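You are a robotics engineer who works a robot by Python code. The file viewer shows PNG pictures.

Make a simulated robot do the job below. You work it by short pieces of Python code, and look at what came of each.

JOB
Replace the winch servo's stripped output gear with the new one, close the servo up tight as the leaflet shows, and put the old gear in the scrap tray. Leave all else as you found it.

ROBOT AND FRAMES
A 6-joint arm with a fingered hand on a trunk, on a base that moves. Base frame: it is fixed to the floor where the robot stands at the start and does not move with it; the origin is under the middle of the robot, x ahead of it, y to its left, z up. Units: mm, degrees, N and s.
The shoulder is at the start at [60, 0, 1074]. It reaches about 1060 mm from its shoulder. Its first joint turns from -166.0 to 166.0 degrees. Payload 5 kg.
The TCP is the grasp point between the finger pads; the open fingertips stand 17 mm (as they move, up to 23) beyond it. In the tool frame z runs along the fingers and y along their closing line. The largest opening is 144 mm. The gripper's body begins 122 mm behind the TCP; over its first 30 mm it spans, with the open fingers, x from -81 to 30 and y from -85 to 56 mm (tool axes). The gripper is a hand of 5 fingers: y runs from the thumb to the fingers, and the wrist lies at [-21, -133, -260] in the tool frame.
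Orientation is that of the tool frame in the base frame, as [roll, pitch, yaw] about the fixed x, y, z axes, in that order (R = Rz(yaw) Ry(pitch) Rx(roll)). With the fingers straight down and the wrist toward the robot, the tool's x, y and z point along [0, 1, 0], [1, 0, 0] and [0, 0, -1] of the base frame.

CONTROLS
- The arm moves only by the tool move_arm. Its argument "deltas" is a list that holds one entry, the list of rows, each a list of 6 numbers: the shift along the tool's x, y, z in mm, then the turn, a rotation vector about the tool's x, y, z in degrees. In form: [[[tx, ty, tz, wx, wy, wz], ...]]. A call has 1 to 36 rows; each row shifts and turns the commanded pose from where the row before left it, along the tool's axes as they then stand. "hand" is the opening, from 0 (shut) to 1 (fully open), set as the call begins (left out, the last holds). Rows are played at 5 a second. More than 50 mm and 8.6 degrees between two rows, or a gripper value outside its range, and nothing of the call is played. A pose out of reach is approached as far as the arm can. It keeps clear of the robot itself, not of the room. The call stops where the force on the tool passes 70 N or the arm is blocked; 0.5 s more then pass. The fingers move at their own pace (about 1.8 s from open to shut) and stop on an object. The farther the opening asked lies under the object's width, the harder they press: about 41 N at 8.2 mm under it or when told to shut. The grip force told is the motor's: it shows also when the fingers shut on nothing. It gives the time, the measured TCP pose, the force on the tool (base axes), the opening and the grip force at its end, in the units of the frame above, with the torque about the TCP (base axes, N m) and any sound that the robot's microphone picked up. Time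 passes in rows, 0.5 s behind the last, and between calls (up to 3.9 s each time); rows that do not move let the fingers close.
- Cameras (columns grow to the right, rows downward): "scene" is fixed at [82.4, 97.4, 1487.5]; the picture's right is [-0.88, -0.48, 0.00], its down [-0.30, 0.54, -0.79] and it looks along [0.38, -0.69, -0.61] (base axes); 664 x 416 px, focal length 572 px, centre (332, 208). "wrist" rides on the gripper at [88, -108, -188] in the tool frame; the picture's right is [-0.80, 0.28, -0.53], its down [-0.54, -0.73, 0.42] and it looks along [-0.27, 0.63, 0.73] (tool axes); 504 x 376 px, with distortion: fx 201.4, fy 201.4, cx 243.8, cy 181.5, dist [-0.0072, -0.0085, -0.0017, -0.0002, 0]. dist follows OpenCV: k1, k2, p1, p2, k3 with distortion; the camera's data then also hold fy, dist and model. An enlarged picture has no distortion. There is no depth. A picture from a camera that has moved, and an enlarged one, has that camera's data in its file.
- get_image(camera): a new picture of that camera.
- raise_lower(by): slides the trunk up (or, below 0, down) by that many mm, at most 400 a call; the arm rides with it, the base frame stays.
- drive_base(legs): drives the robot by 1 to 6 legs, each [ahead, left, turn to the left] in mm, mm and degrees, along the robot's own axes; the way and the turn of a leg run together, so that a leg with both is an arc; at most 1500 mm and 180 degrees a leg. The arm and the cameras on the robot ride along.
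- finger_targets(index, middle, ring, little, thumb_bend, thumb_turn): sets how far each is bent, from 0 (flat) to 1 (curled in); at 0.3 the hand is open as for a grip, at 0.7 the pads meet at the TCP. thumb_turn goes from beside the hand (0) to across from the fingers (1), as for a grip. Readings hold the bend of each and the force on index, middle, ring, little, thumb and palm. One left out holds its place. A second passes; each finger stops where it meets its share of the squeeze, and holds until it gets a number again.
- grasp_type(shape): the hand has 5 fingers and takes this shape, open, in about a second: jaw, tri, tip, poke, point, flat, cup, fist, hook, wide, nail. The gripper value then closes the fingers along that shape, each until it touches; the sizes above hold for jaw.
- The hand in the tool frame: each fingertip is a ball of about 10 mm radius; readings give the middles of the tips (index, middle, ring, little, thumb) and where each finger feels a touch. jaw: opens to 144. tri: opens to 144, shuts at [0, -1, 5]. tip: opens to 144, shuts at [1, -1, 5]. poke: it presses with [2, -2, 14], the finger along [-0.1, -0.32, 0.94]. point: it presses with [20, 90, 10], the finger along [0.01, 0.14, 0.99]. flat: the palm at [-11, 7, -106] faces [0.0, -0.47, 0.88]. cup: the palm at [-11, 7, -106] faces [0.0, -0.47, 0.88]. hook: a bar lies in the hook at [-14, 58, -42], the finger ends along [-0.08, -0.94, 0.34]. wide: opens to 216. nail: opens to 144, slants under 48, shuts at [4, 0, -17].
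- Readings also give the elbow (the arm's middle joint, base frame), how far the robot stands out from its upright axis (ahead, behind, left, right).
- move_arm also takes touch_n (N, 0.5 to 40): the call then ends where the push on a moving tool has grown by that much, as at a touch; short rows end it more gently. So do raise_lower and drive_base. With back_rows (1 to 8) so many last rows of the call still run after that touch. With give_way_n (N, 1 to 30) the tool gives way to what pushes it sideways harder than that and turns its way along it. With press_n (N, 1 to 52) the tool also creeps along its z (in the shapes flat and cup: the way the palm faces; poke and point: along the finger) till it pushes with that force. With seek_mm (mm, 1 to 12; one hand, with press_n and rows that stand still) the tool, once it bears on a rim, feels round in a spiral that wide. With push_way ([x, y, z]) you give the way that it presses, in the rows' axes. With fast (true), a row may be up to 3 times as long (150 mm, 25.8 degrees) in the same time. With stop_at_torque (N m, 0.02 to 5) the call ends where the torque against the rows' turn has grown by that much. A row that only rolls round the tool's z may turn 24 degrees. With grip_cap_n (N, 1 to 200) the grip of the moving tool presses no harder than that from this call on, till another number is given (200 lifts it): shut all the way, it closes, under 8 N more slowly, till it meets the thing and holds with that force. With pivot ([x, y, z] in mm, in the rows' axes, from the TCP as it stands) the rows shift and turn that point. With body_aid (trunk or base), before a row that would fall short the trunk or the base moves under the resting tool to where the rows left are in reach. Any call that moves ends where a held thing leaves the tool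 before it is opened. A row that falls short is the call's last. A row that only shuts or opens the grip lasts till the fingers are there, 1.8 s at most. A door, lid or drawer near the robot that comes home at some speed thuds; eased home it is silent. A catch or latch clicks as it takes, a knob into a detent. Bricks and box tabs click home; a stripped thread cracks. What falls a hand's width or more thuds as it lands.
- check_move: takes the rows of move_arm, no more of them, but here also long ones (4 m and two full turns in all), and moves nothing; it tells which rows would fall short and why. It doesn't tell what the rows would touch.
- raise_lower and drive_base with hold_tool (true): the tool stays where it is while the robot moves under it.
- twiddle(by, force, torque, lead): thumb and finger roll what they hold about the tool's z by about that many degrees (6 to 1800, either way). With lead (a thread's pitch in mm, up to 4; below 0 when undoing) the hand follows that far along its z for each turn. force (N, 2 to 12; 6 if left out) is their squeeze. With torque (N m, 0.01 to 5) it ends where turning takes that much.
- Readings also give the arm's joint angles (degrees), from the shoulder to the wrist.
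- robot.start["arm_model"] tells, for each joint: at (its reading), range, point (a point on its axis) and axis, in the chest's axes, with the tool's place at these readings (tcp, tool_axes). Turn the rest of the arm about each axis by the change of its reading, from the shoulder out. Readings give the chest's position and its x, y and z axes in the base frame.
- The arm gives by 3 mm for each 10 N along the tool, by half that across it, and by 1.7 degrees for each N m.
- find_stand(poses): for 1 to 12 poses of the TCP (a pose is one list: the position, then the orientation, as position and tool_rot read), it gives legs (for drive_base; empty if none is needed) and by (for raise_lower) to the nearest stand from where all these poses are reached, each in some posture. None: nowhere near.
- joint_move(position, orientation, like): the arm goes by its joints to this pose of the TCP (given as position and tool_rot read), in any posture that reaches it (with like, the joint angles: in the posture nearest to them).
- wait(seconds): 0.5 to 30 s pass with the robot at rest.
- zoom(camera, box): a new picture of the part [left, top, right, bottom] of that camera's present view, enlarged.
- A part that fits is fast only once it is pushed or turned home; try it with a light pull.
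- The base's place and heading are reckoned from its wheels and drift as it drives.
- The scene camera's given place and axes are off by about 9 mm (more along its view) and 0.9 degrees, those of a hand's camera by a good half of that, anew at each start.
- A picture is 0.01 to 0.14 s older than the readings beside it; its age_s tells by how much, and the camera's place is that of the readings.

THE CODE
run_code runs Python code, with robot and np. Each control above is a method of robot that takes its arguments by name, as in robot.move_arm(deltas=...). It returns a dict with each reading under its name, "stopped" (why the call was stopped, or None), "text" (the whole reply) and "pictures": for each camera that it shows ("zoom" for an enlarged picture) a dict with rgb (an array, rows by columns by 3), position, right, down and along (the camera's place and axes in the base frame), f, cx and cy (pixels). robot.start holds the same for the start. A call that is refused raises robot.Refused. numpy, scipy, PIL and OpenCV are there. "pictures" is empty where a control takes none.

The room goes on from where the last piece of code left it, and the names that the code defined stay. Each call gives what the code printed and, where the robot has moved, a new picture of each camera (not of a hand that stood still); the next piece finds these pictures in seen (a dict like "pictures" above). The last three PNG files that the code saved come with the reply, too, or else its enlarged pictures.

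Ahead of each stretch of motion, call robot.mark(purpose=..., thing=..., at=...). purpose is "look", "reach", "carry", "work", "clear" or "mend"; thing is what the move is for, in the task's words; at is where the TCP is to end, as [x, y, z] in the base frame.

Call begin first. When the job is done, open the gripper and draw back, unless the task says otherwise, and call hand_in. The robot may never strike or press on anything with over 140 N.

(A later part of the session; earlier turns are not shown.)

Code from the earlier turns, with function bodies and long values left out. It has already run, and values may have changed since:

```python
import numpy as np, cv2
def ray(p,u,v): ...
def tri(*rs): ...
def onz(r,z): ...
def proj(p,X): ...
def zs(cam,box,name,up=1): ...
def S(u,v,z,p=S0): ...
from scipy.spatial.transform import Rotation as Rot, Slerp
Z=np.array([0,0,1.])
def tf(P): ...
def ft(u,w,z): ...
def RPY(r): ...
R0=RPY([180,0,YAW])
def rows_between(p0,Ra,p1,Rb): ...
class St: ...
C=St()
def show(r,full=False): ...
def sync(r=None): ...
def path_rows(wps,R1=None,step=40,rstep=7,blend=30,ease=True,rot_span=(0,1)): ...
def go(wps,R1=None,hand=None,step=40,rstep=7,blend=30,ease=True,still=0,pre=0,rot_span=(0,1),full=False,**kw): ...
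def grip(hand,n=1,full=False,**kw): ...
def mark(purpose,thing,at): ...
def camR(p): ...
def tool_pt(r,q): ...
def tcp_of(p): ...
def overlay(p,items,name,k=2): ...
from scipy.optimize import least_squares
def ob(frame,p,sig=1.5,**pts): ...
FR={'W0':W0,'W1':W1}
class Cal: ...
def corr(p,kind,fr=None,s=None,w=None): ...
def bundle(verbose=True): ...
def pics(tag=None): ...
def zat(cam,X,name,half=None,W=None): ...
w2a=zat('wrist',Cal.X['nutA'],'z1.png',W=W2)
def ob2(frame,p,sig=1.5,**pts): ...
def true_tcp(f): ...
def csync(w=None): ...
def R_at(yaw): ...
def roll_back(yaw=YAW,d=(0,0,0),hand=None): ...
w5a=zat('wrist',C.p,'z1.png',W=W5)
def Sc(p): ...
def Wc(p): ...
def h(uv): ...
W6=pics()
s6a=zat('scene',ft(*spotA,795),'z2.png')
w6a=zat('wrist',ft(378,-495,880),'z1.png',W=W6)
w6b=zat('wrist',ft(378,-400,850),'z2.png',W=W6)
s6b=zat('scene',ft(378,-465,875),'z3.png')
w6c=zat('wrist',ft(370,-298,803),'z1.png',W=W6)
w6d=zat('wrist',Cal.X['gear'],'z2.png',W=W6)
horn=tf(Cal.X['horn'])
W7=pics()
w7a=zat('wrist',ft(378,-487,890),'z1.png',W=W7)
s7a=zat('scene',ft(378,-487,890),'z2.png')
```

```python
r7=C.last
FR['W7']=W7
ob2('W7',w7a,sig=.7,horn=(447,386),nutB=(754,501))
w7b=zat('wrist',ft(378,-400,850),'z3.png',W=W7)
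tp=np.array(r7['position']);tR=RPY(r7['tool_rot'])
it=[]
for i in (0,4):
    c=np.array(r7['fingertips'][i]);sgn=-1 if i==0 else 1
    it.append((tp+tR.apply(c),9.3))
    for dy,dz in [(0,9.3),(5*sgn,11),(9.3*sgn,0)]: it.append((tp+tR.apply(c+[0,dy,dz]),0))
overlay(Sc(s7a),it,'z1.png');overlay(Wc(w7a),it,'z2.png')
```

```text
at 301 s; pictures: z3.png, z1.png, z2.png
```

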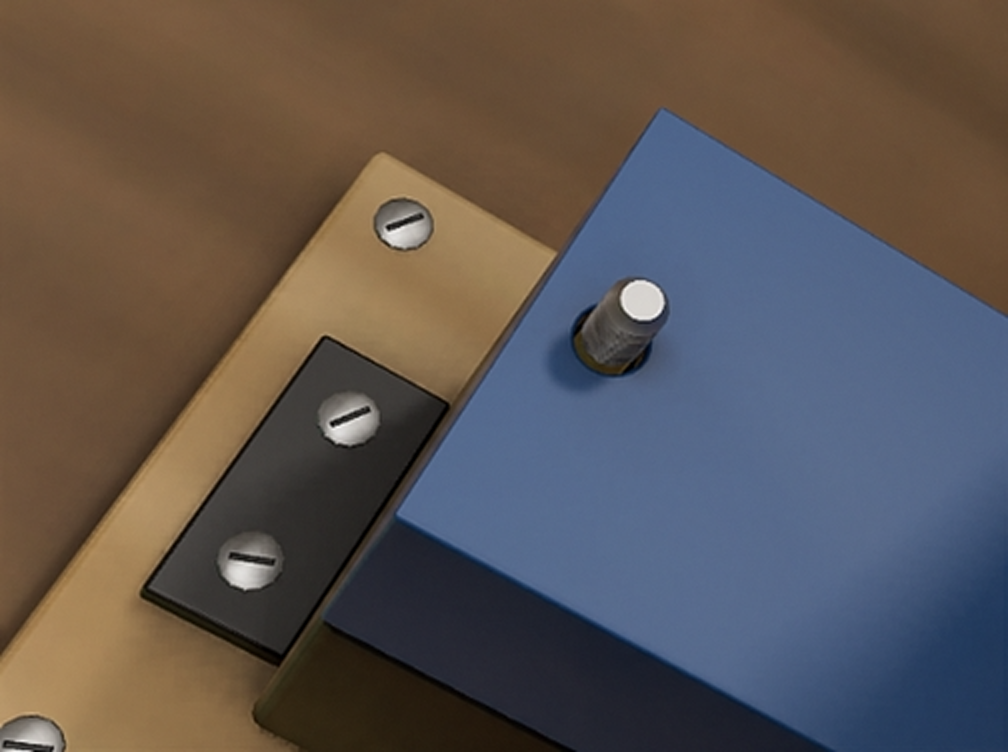

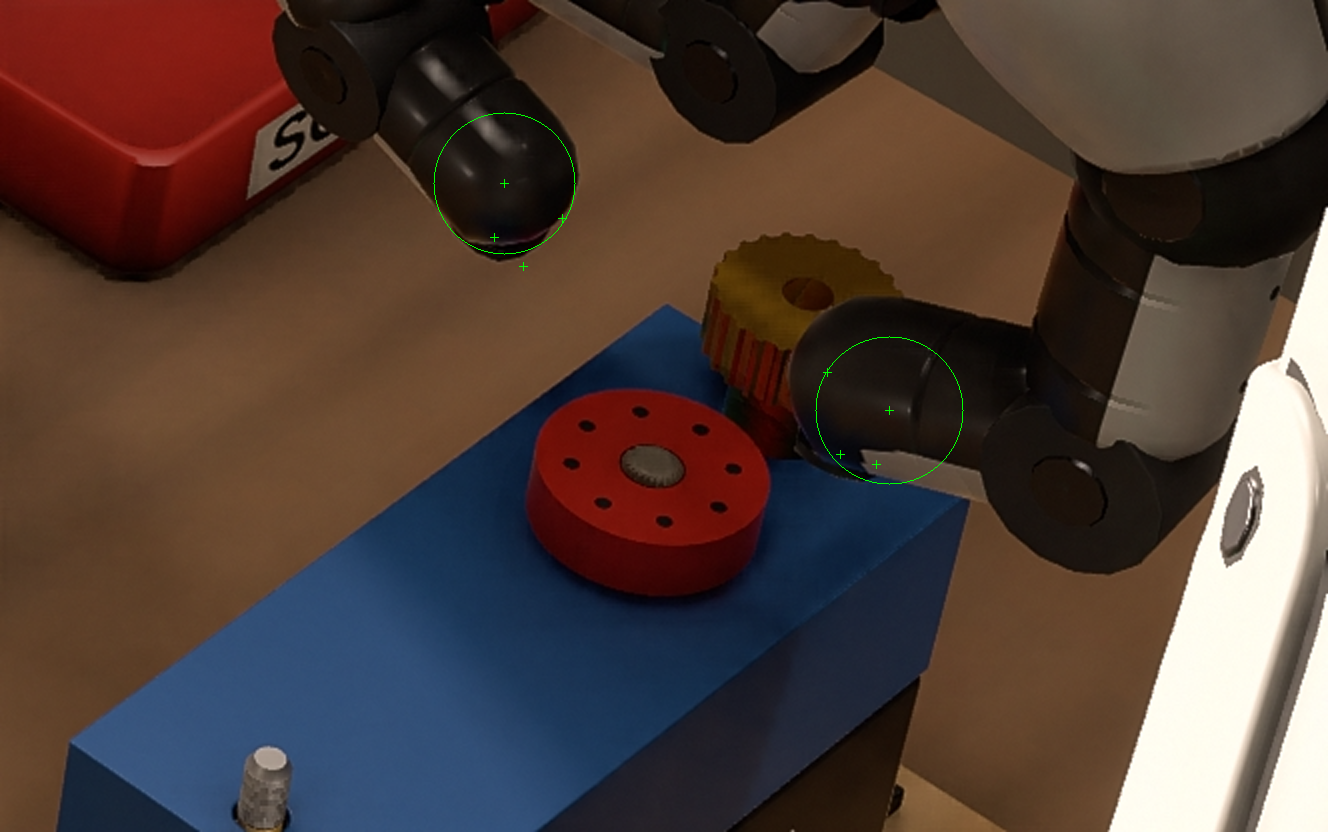

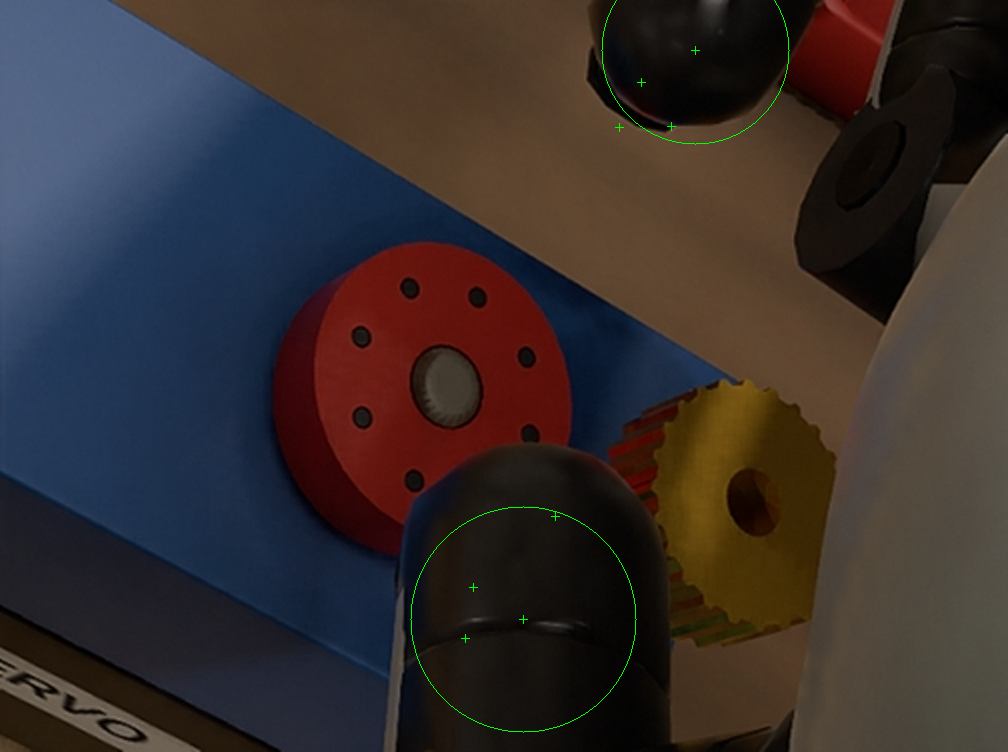

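```python
X,e=tri(ray(Sc(s7a),*h((710,70))),ray(Wc(w7a),*h((872,165))));print('middle knuckle in tool',tR.inv().apply(X-tp),e)
ob2('W7',w7b,sig=.7,studA=(643,300),lidBL=(663,108),lidFL=(396,518),lidlowFL=(326,621),sb=(403,223),tabb=(349,419),tabf=(250,560))
sync(r7)
p=tf(C.p)
mark('reach','red horn',ft(p[0]+0.5,p[1]-4,864))
r=go([ft(p[0]+0.5,p[1]-4,885),ft(p[0]+0.5,p[1]-4,870)],R0,step=6,blend=6,touch_n=4)
if not r['stopped']:
    r=go([ft(p[0]+0.5,p[1]-4,858)],step=1.2,ease=False,touch_n=2.5)
W8=pics()
w8a=zat('wrist',ft(378,-487,880),'z1.png',W=W8);s8a=zat('scene',ft(378,-487,880),'z2.png')
```

```text
middle knuckle in tool [  0.4   3.4 -49.8] [0.3, 0.3]
t 303.3 stop: None | uwz [376.78, -490.39, 871.3] rot [-179.8, -0.1, 70.6] F [-0.1, -0.4, -0.2] M [-0.03, 0.01, 0.02] gap 39.1 grip 0.0 ff [0.0, 0.0, 0.0, 0.0, 0.1, 0.0]
  extra {"joints allow a turn about the tool's z of": [40.0, -60.0]}
  tips [3.1, 30.4, -16.0] [3.2, -31.0, -18.2] chest z 1073.3
  rows 8 cmd uwz [377.58, -489.83, 870.0]
t 305.6 stop: stopped in row 9: the force on the tool changed by as much as was asked; the commanded pose now lies on the row's line, as far along as the tool got | uwz [378.22, -489.35, 862.3] rot [-179.8, -0.1, 70.6] F [0.4, 0.5, 0.8] M [0.01, 0.06, 0.0] gap 40.2 grip 0.0 ff [0.0, 0.1, 0.0, 0.1, 2.2, 0.1]
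  extra {'touch': [None, None, None, None, [-2.4, -23.2, -6.0]], "joints allow a turn about the tool's z of": [50.0, -60.0], 'stopped in row 9': "the force on the tool changed by as much as was asked; the commanded pose now lies on the row's line, as far along as the tool got"}
  tips [3.1, 30.4, -16.0] [3.2, -31.0, -18.2] chest z 1073.3
  rows 10 cmd uwz [378.22, -489.35, 862.3]
settled uwz [378.49, -491.1, 862.82] [-179.87, -0.28, 70.81]
at 306 s; pictures: scene, wrist, z1.png, z2.png
```

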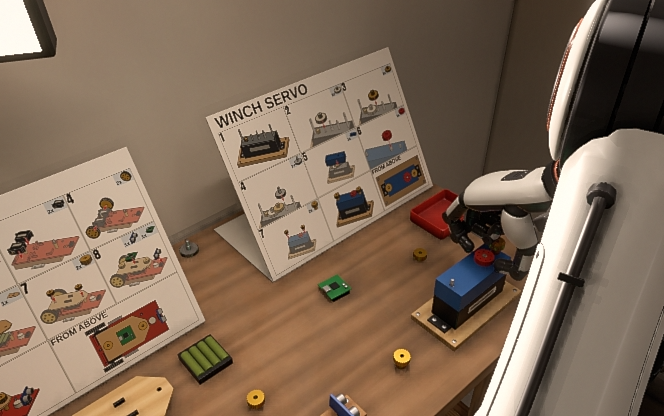

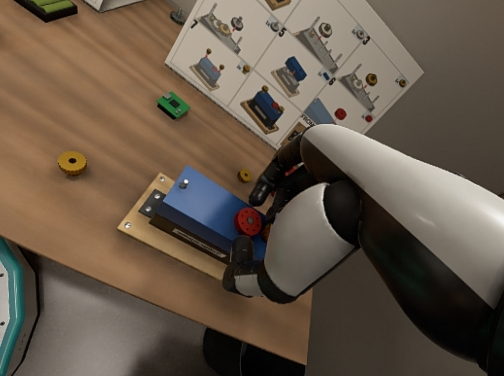

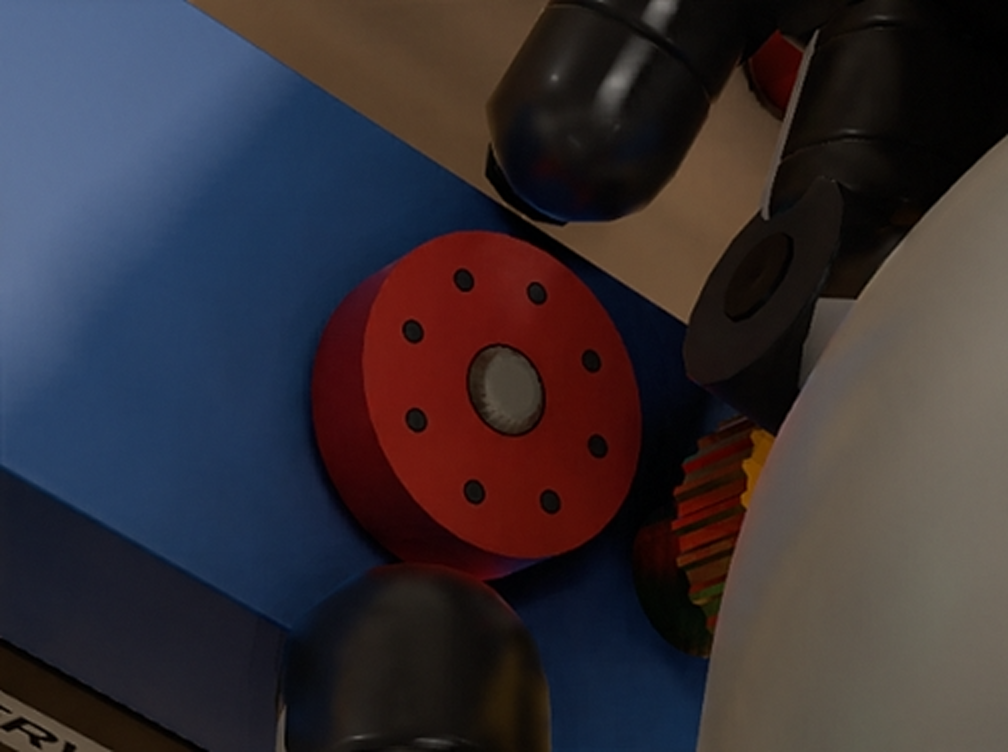

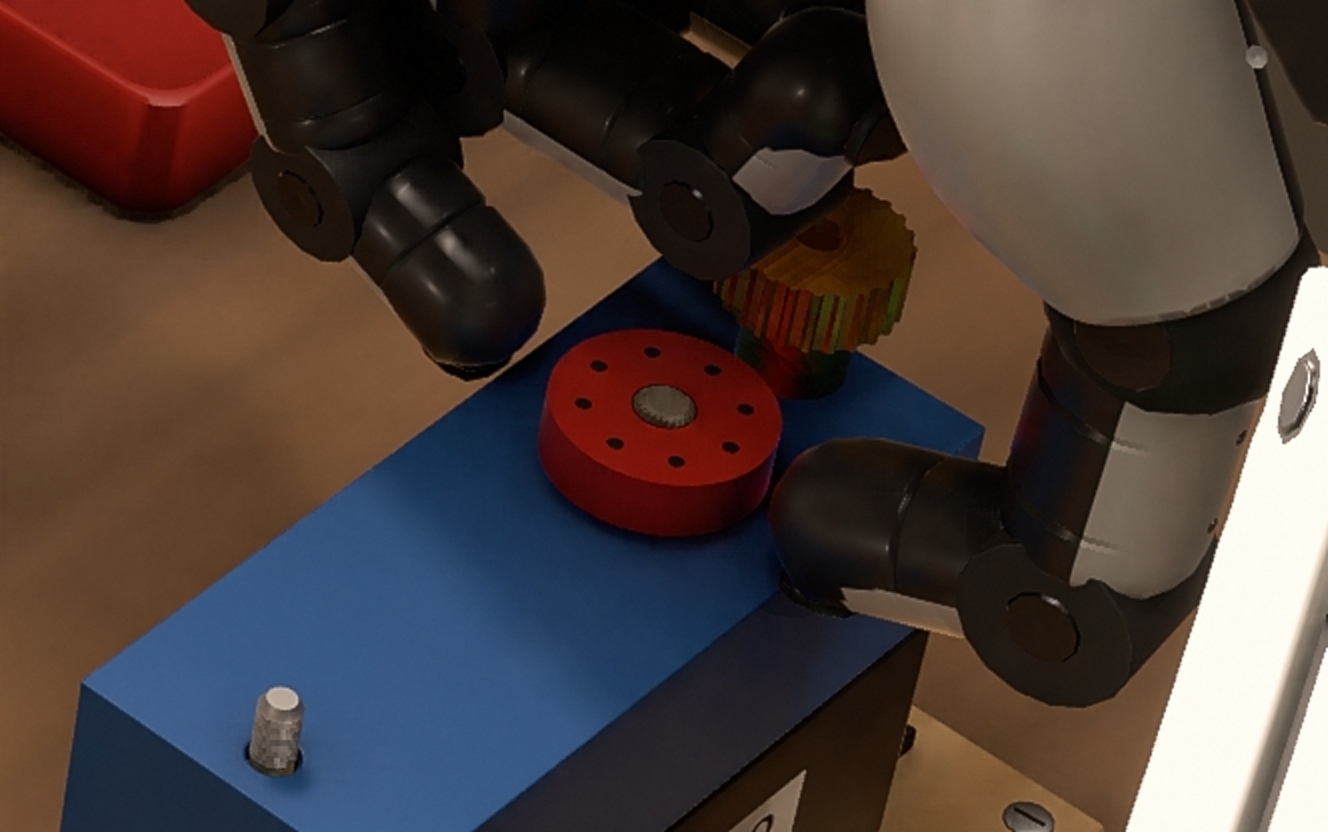

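```python
mark('work','red horn',C.p+[0,0,1])
r=robot.move_arm(deltas=[[[0,0,-1.0,0,0,0]]+[[0.]*6]*4],hand=0.0,grip_cap_n=25);show(r,True)
W9=pics()
w9a=zat('wrist',ft(378,-487,880),'z1.png',W=W9);s9a=zat('scene',ft(378,-487,880),'z2.png')
```

```text
t 307.1 stop: None | uwz [378.21, -490.53, 865.0] rot [-179.9, 0.0, 70.6] F [-1.7, -0.3, 1.4] M [-0.01, -0.09, 0.01] gap 32.3 grip 19.7 ff [9.1, 0.1, 0.0, 0.1, 10.0, 0.1]
  extra {'mean force': [-0.21, 0.0, 0.5], 'touch': [[5.1, 16.4, -12.4], None, None, None, [4.9, -12.9, -17.8]], "joints allow a turn about the tool's z of": [50.0, -60.0]}
  tips [4.1, 22.9, -19.4] [3.3, -21.9, -19.0] chest z 1073.3
time_s: 307.1
position: [193.8, -588.3, 865.0]
tool_rot: [-179.9, 0.0, 70.6]
wrist_force: [-1.7, -0.3, 1.4]
mean force: [-0.21, 0.0, 0.5]
moment: [-0.01, -0.09, 0.01]
finger_gap: 32.3
grip_force: 19.7
shape: nail
bend: [0.72, 0.95, 0.97, 0.98, 0.51, 1.0]
finger forces: [9.1, 0.1, 0.0, 0.1, 10.0, 0.1]
fingertips: [[4.1, 22.9, -19.4], [-12.2, -5.9, -72.2], [-35.2, -9.1, -82.3], [-50.9, -11.9, -92.4], [3.3, -21.9, -19.0]]
touch: [[5.1, 16.4, -12.4], -, -, -, [4.9, -12.9, -17.8]]
joint angles: [89.9, 31.8, 0.0, 97.2, 33.7, 57.0, -118.5]
elbow: [60.2, -221.1, 1353.9]
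joints allow a turn about the tool's z of: [50.0, -60.0]
trunk travel left (down, up): [-483.0, 107.0]
robot x, y, heading: [-0.9, 2.2, -0.1]
stands out: [319.0, 319.0, 319.0, 683.0]
chest position: [-0.3, -2.1, 1073.3]
chest axes: [[1.0, -0.0001, 0.0004], [0.0001, 1.0, 0.0013], [-0.0004, -0.0013, 1.0]]
settled uwz [378.52, -491.57, 864.71] [179.99, -0.14, 70.86]
at 307 s; pictures: scene, wrist, z1.png, z2.png
```

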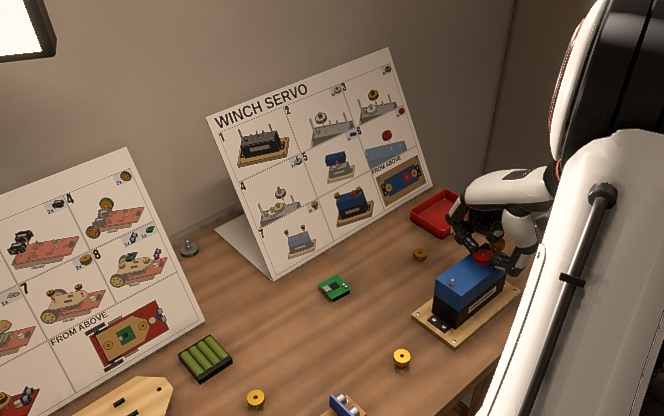

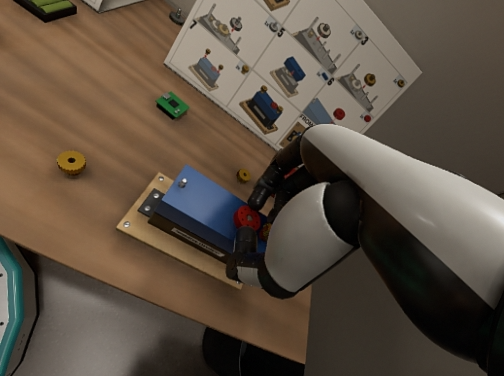

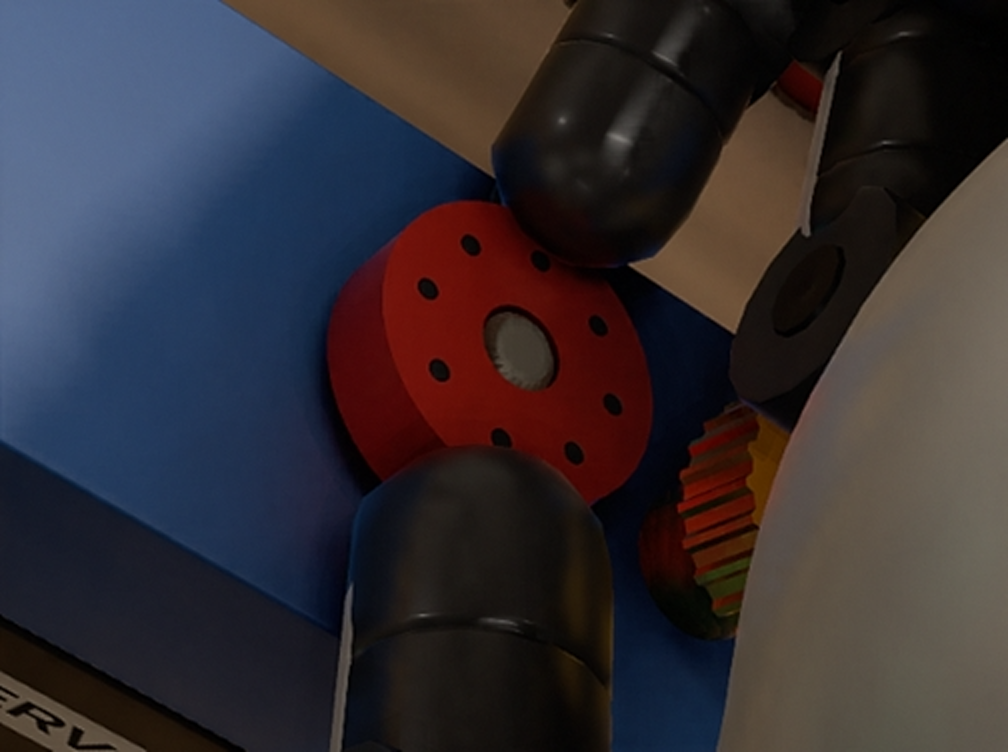

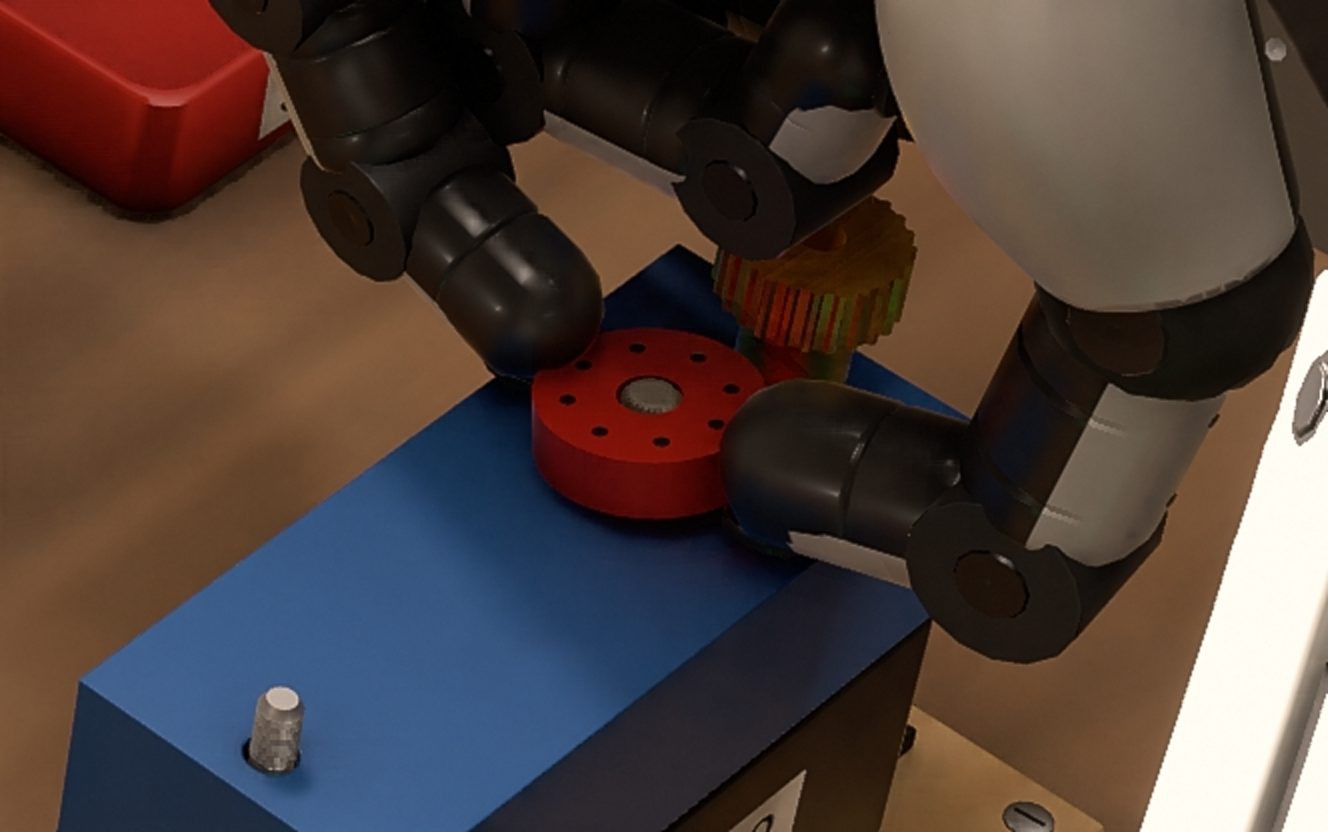

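```python
sync()
mark('mend','red horn',ft(378.3,-487.4,885))
r=grip(40/144,n=2)
r=go([ft(378.3,-488,902)],R0,step=14)
r=robot.grasp_type(shape='tip');show(r)
r=go([ft(378.3,-487.4,897)],hand=36/144,step=1,ease=False,still=3)
W10=pics();r10=r
w10a=zat('wrist',ft(378,-487,885),'z1.png',W=W10);s10a=zat('scene',ft(378,-487,885),'z2.png')
```

```text
t 309.4 stop: None | uwz [378.17, -490.43, 865.2] rot [-179.8, -0.1, 70.6] F [0.0, 0.6, 0.5] M [0.0, -0.01, 0.04] gap 40.3 grip 0.1 ff [0.0, 0.0, 0.0, 0.0, 0.0, 0.0]
  extra {'mean force': [-0.7, 0.21, 1.08], "joints allow a turn about the tool's z of": [50.0, -60.0]}
  tips [1.9, 30.7, -15.6] [1.7, -31.3, -17.7] chest z 1073.3
t 310.9 stop: None | uwz [377.95, -488.28, 901.1] rot [-179.8, 0.0, 70.6] F [0.1, -0.2, -0.1] M [-0.01, 0.0, 0.03] gap 40.3 grip 0.1 ff [0.0, 0.0, 0.1, 0.0, 0.1, 0.1]
  extra {"joints allow a turn about the tool's z of": [40.0, -60.0]}
  tips [1.9, 30.7, -15.6] [1.7, -31.3, -17.7] chest z 1073.3
  rows 6 cmd uwz [378.3, -488.0, 902.0]
t 311.8 stop: None | uwz [378.55, -488.5, 901.3] rot [179.6, 0.1, 70.7] F [0.3, -0.5, 0.2] M [-0.04, 0.0, -0.03] gap 137.0 grip 0.1 ff [0.0, 0.1, 0.1, 0.1, 0.0, 0.0]
  tips [0.8, 80.2, 3.9] [0.1, -81.6, 2.6] chest z 1073.3
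t 315.9 stop: None | uwz [377.09, -487.95, 895.9] rot [179.6, 0.1, 70.7] F [0.1, 0.0, 1.1] M [-0.01, 0.01, 0.03] gap 34.5 grip 0.0 ff [0.1, 0.1, 0.0, 0.1, 0.0, 0.0]
  extra {'mean force': [0.11, -0.4, -0.08], "joints allow a turn about the tool's z of": [40.0, -60.0]}
  tips [1.0, 28.2, 6.2] [0.0, -29.0, 4.0] chest z 1073.3
  rows 9 cmd uwz [378.3, -487.4, 897.0]
settled uwz [379.12, -488.01, 896.81] [179.66, -0.02, 70.83]
at 316 s; pictures: scene, wrist, z1.png, z2.png
```

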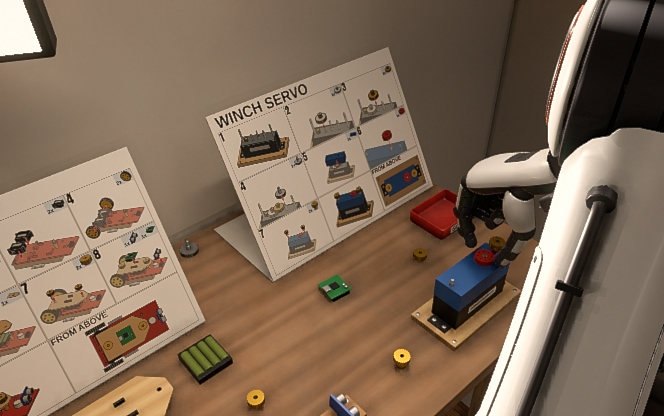

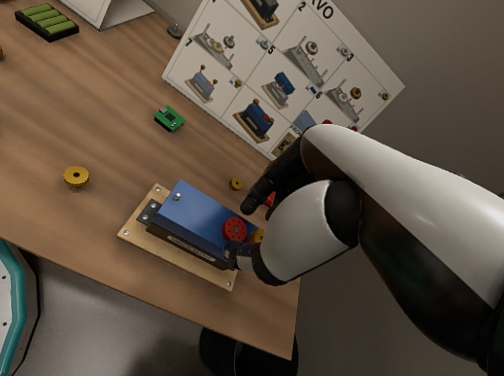

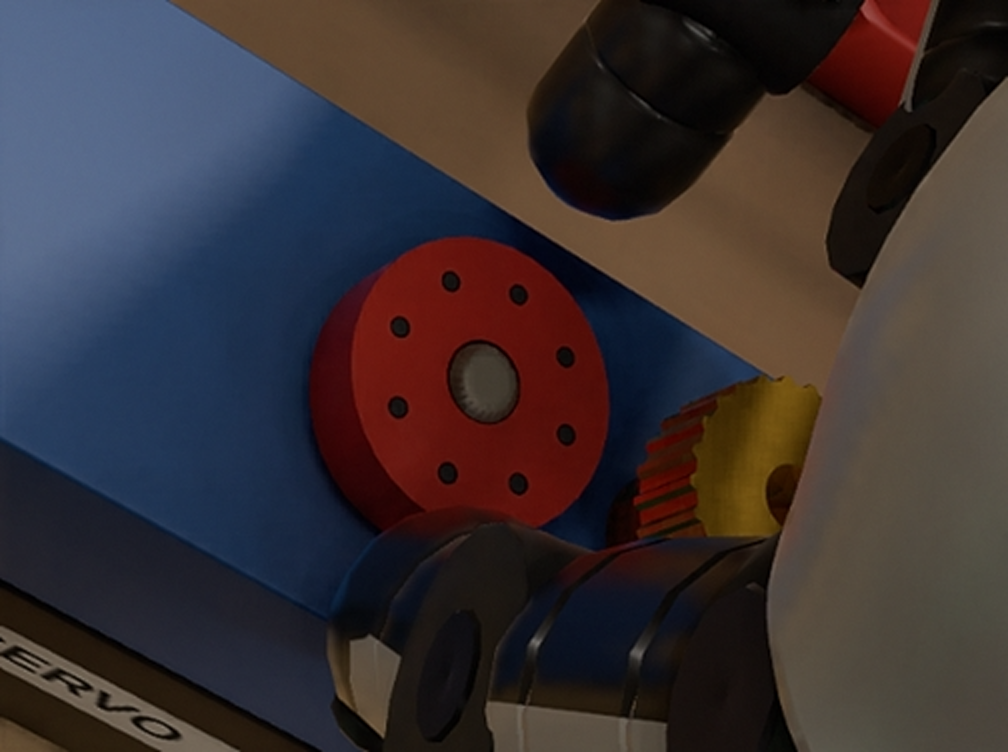

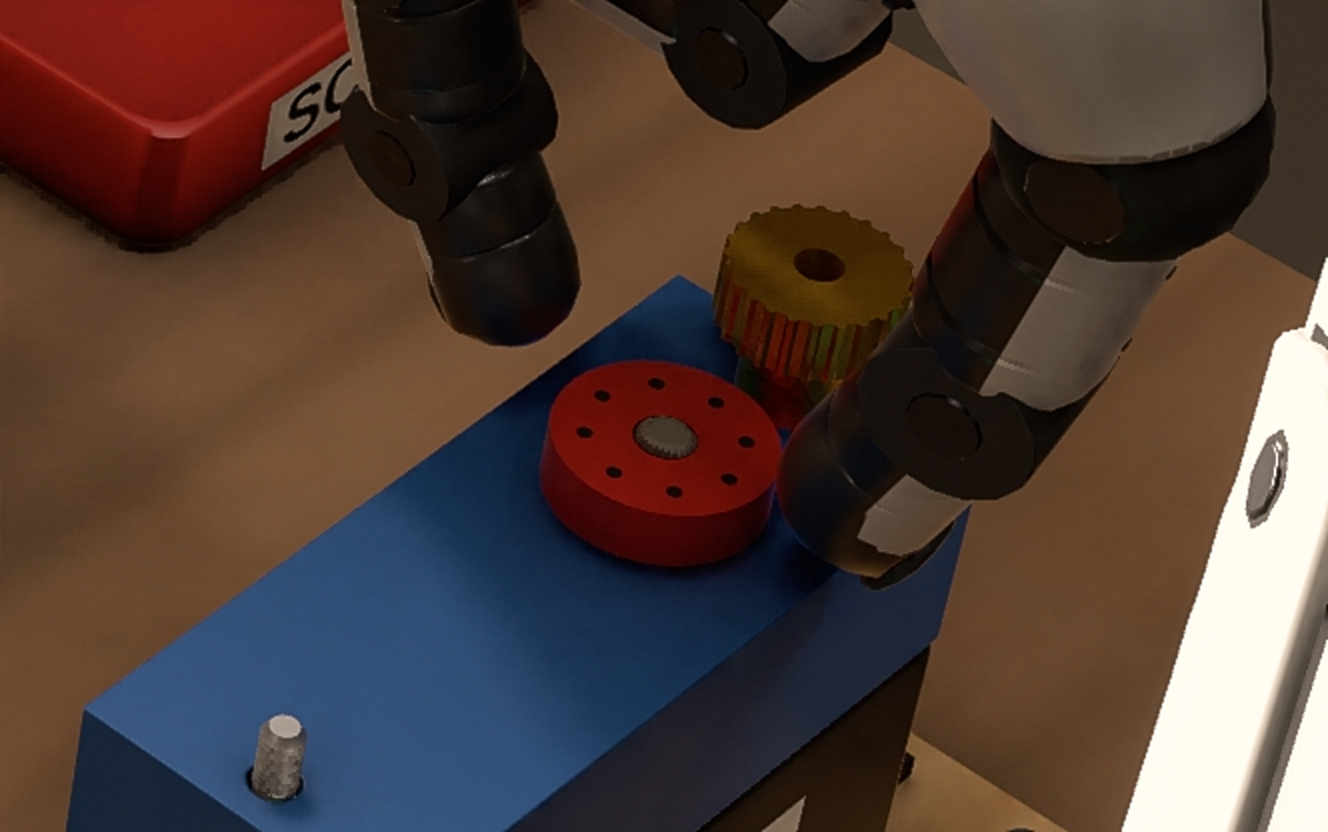

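```python
def in_tool(p,uv,ztool):
    """point of the wrist picture p, in the tool frame, on the tool plane z=ztool"""
    o,d=ray(Wc(p),*uv);tp,tR=tcp_of(p)
    o=tR.inv().apply(o-tp);d=tR.inv().apply(d)
    return o+d*(ztool-o[2])/d[2]
print('horn in tool',in_tool(w10a,h((483,381)),15.3))
print('nutA in tool (first grip)',in_tool(w2a,h((497,382)),0.0),'held',in_tool(w5a,h((506,353)),-1.5))
p=tf(C.p)
mark('reach','red horn',ft(p[0],p[1],884))
r=go([ft(p[0]-0.2,p[1],880)],step=1.3,ease=False,touch_n=2.5)
```

```text
horn in tool [ 1.1 -1.2 15.3]
nutA in tool (first grip) [-0.1 -3.   0. ] held [ 1.1  0.4 -1.5]
t 319.1 stop: stopped in row 13: the force on the tool changed by as much as was asked; the commanded pose now lies on the row's line, as far along as the tool got | uwz [378.9, -486.47, 883.9] rot [179.6, 0.1, 70.7] F [-0.7, -1.0, 2.0] M [0.02, -0.01, 0.04] gap 35.7 grip 0.1 ff [0.3, 0.1, 0.0, 0.0, 0.6, 0.0]
  extra {'touch': [[0.9, 23.8, 14.1], None, None, None, [0.4, -25.8, 13.3]], "joints allow a turn about the tool's z of": [40.0, -60.0], 'stopped in row 13': "the force on the tool changed by as much as was asked; the commanded pose now lies on the row's line, as far along as the tool got"}
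  tips [1.0, 28.2, 6.2] [0.0, -29.0, 4.0] chest z 1073.2
  rows 14 cmd uwz [378.9, -486.47, 883.9]
at 319 s; pictures: scene, wrist
```

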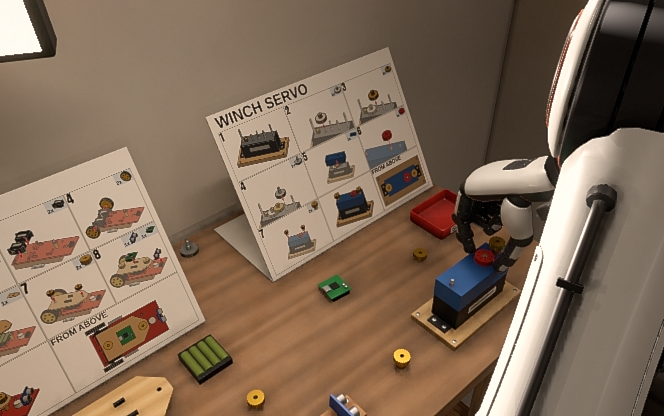

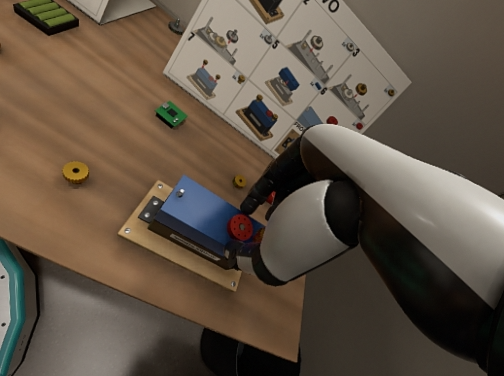

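```python
mark('work','red horn',C.p)
r=grip(0,n=4,grip_cap_n=25)
W11=pics()
w11a=zat('wrist',ft(378,-487,880),'z1.png',W=W11);s11a=zat('scene',ft(378,-487,880),'z2.png')
```

```text
t 320.4 stop: None | uwz [378.42, -490.24, 884.7] rot [179.5, 0.4, 70.2] F [0.3, -5.5, 2.6] M [-0.12, -0.09, -0.27] gap 24.0 grip 24.9 ff [24.1, 0.1, 0.1, 0.0, 20.5, 0.0]
  extra {'mean force': [0.53, -1.56, 3.04], 'touch': [[-2.2, 22.1, 14.0], None, None, None, [-2.7, -22.8, 13.5]], "joints allow a turn about the tool's z of": [40.0, -60.0]}
  tips [3.4, 22.9, 6.0] [2.6, -24.5, 4.1] chest z 1072.8
settled uwz [379.38, -490.6, 885.17] [179.29, 0.27, 70.43]
at 320 s; pictures: scene, wrist, z1.png, z2.png
```

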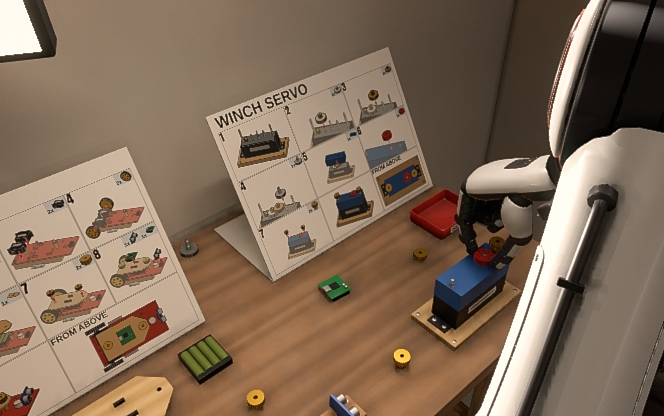

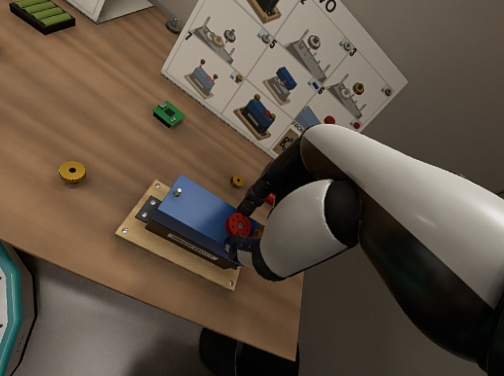

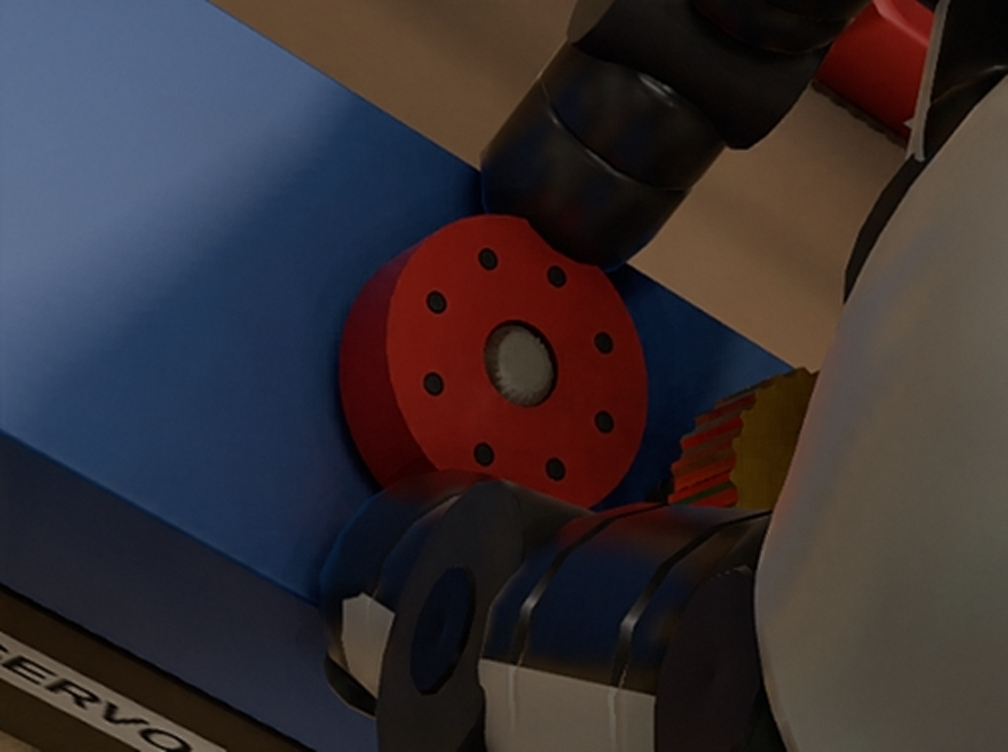

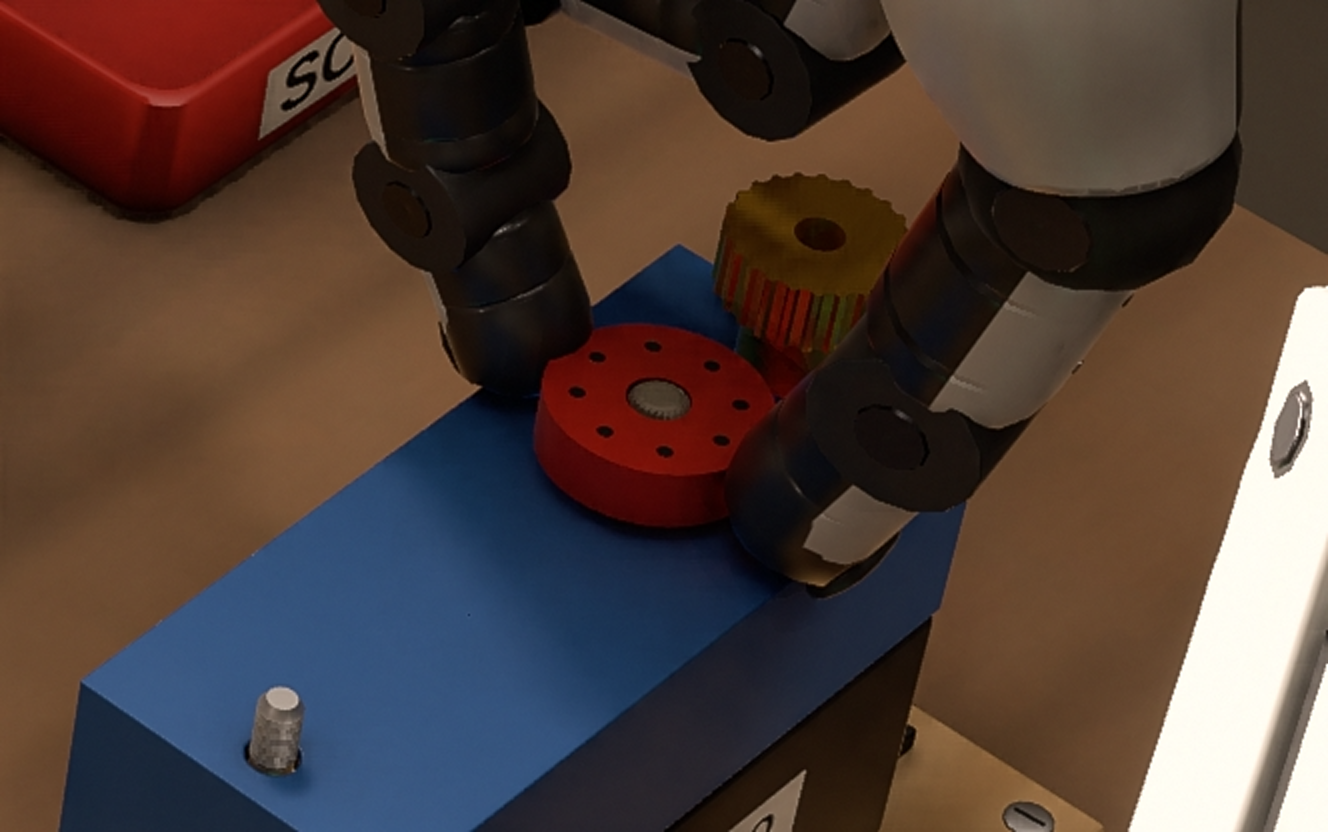

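```python
mark('work','red horn',C.p+[0,0,20])
r=robot.move_arm(deltas=[[[-0.4,0,-1.5,0,0,0]]*4+[[0,0,-2,0,0,0]]*7],touch_n=28);show(r,True)
W12=pics()
w12a=zat('wrist',ft(378,-487,890),'z1.png',W=W12);s12a=zat('scene',ft(378,-487,885),'z2.png')
```

```text
t 323.1 stop: None | uwz [378.08, -488.34, 904.0] rot [179.8, 0.2, 70.8] F [-0.3, 0.5, -0.5] M [0.02, 0.0, 0.0] gap 23.7 grip 25.4 ff [22.0, 0.0, 0.0, 0.0, 21.9, 0.0]
  extra {'touch': [[1.6, 15.1, 6.1], None, None, None, [2.0, -13.6, 4.1]], "joints allow a turn about the tool's z of": [40.0, -60.0]}
  tips [2.4, 22.2, 5.7] [0.3, -22.1, 4.4] chest z 1072.8
time_s: 323.1
position: [194.4, -586.2, 904.0]
tool_rot: [179.8, 0.2, 70.8]
wrist_force: [-0.3, 0.5, -0.5]
moment: [0.02, 0.0, 0.0]
finger_gap: 23.7
grip_force: 25.4
shape: tip
bend: [0.63, 1.0, 1.0, 1.0, 0.63, 1.0]
finger forces: [22.0, 0.0, 0.0, 0.0, 21.9, 0.0]
fingertips: [[2.4, 22.2, 5.7], [-12.1, -2.3, -83.1], [-34.9, -5.9, -92.7], [-52.5, -8.1, -100.5], [0.3, -22.1, 4.4]]
touch: [[1.6, 15.1, 6.1], -, -, -, [2.0, -13.6, 4.1]]
joint angles: [89.9, 28.2, 0.0, 96.7, 30.6, 60.2, -116.0]
elbow: [59.0, -198.0, 1370.2]
joints allow a turn about the tool's z of: [40.0, -60.0]
trunk travel left (down, up): [-483.0, 107.0]
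robot x, y, heading: [-0.9, 2.2, -0.1]
stands out: [319.0, 319.0, 319.0, 681.0]
chest position: [-0.3, -1.5, 1072.8]
chest axes: [[1.0, 0.0, 0.0003], [0.0, 1.0, 0.0013], [-0.0003, -0.0013, 1.0]]
settled uwz [379.05, -490.47, 904.41] [179.69, 0.08, 70.74]
at 323 s; pictures: scene, wrist, z1.png, z2.png
```

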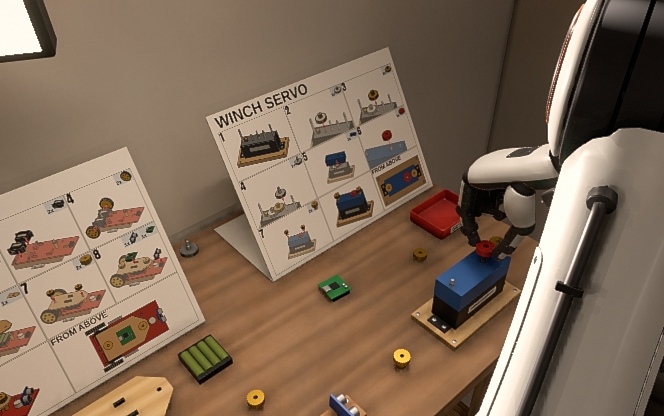

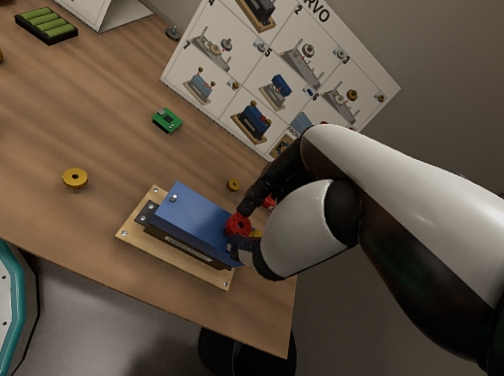

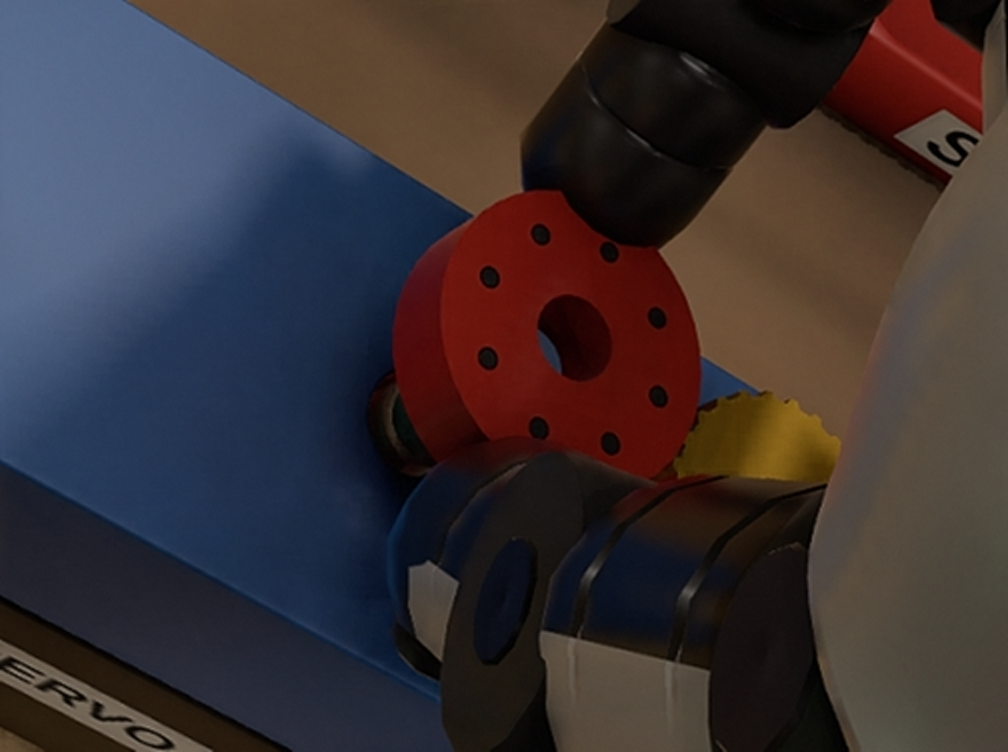

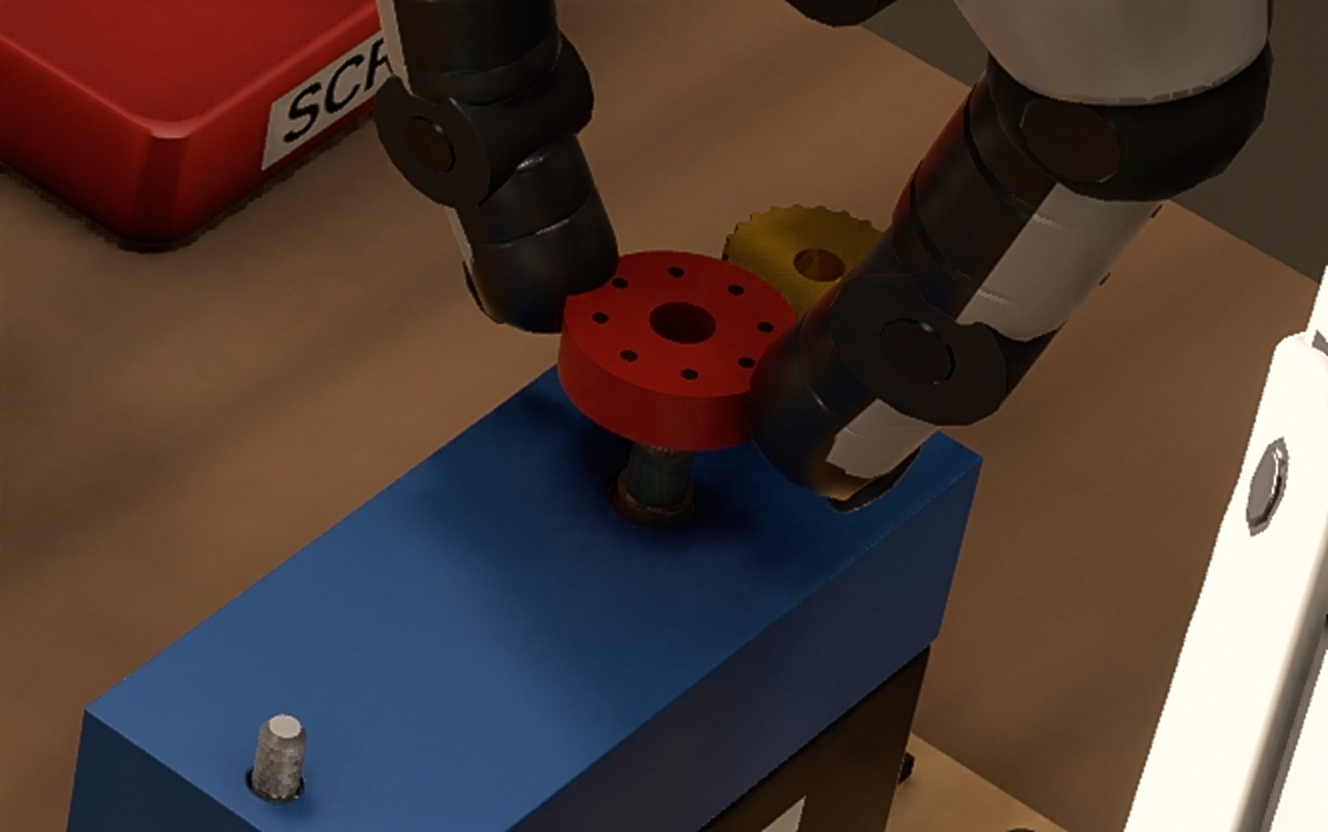

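```python
hs=[onz(ray(Wc(w6a),*h(q)),881.5) for q in [(431,253),(495,261),(541,318),(542,392),(497,441),(430,435),(381,376),(382,299)]]
hc=np.mean(hs,0);RH=np.mean([np.linalg.norm(x-hc) for x in hs]);print('hole radius',RH,tf(hc))
def fit_horn(views,X0):
    """views: list of (corrected picture, {hole index: pixel})"""
    def res(x):
        R=Rot.from_rotvec([x[3],x[4],0],degrees=True);o=[]
        for p,d in views:
            for k,uv in d.items():
                a=np.radians(x[5]-45*k)
                q=np.zeros(3) if k<0 else RH*np.array([np.cos(a),np.sin(a),0])
                o.append(proj(p,x[:3]+R.apply(q))-h(uv))
        return np.concatenate(o)
    best=min((least_squares(res,np.r_[X0,0,0,a]) for a in range(0,360,60)),key=lambda o:o.cost)
    x=best.x;return x[:3],Rot.from_rotvec([x[3],x[4],0],degrees=True).apply([0,0,1]),np.sqrt(np.mean(best.fun**2))
def to_tool(p,X): tp,tR=tcp_of(p);return tR.inv().apply(X-tp)
X,n,e=fit_horn([(Wc(w12a),{0:(541,234),1:(609,252),2:(657,317),3:(658,396),4:(610,443),5:(539,428),6:(487,358),7:(489,276),-1:(574,337)})],ft(378,-487,900))
print('wrist',tf(X),(tf(n)).round(3).tolist(),e,'tool',to_tool(w12a,X))
X,n,e=fit_horn([(Sc(s12a),{0:(619,283),1:(675,272),2:(736,289),3:(765,327),4:(746,362),5:(689,374),6:(628,356),7:(600,317),-1:(682,322)})],ft(378,-487,900))
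print('scene',tf(X),(tf(n)).round(3).tolist(),e, 'on z=901.5',tf(onz(ray(Sc(s12a),*h((682,322))),901.5)))
```

```text
hole radius 10.575251225864124 [ 377.4 -488.6  881.5]
wrist [ 379.4 -488.1  900.7] [0.049, -0.001, 0.999] 0.19751762915710122 tool [2.4 0.4 3.7]
scene [ 379.7 -488.7  899.6] [0.053, -0.006, 0.999] 0.16762179287137277 on z=901.5 [ 378.6 -486.7  901.5]
at 323 s; pictures: none, as the robot has not moved
```

```python
def level(n):
    n=np.array(n,float)/np.linalg.norm(n);ax=np.cross(n,Z);s=np.linalg.norm(ax)
    return Rot.from_rotvec(ax/s*np.arcsin(s)) if s>1e-9 else Rot.identity()
def msync():
    """mean of the reading and the wrist camera's place"""
    w=robot.get_image(camera='wrist')['pictures']['wrist'];p,R=tcp_of(w)
    C.p=(p+np.array(C.last['position']))/2;C.R=RPY(C.last['tool_rot']);return w
msync()
Xh=ft(379.4,-488.3,900.3);dR=level(ft(0.05,0,1))
off=dR.apply(C.p-Xh)
tg=ft(370.3,-298.1,811.7)+off
mark('carry','red horn',tg)
r=go([C.p+[0,0,12],tg+[0,0,98],tg+[0,0,7]],dR*C.R,step=28,blend=35,still=1)
W13=pics()
w13a=zat('wrist',ft(370,-298,810),'z1.png',W=W13);s13a=zat('scene',ft(370,-298,805),'z2.png')
```

```text
t 326.2 stop: None | uwz [368.52, -298.33, 822.8] rot [177.4, 0.1, 70.7] F [-0.1, 0.0, 0.9] M [-0.02, -0.04, -0.03] gap 23.7 grip 25.2 ff [22.3, 0.0, 0.1, 0.0, 22.4, 0.0]
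  extra {'touch': [[2.3, 14.7, 5.7], None, None, None, [3.9, -13.4, 3.9]], "joints allow a turn about the tool's z of": [30.0, -70.0]}
  tips [2.4, 22.2, 5.7] [1.4, -22.2, 4.6] chest z 1073.2
  rows 14 cmd uwz [369.27, -299.21, 822.56]
settled uwz [369.92, -297.78, 821.92] [177.24, -0.06, 70.86]
at 326 s; pictures: scene, wrist, z1.png, z2.png
```

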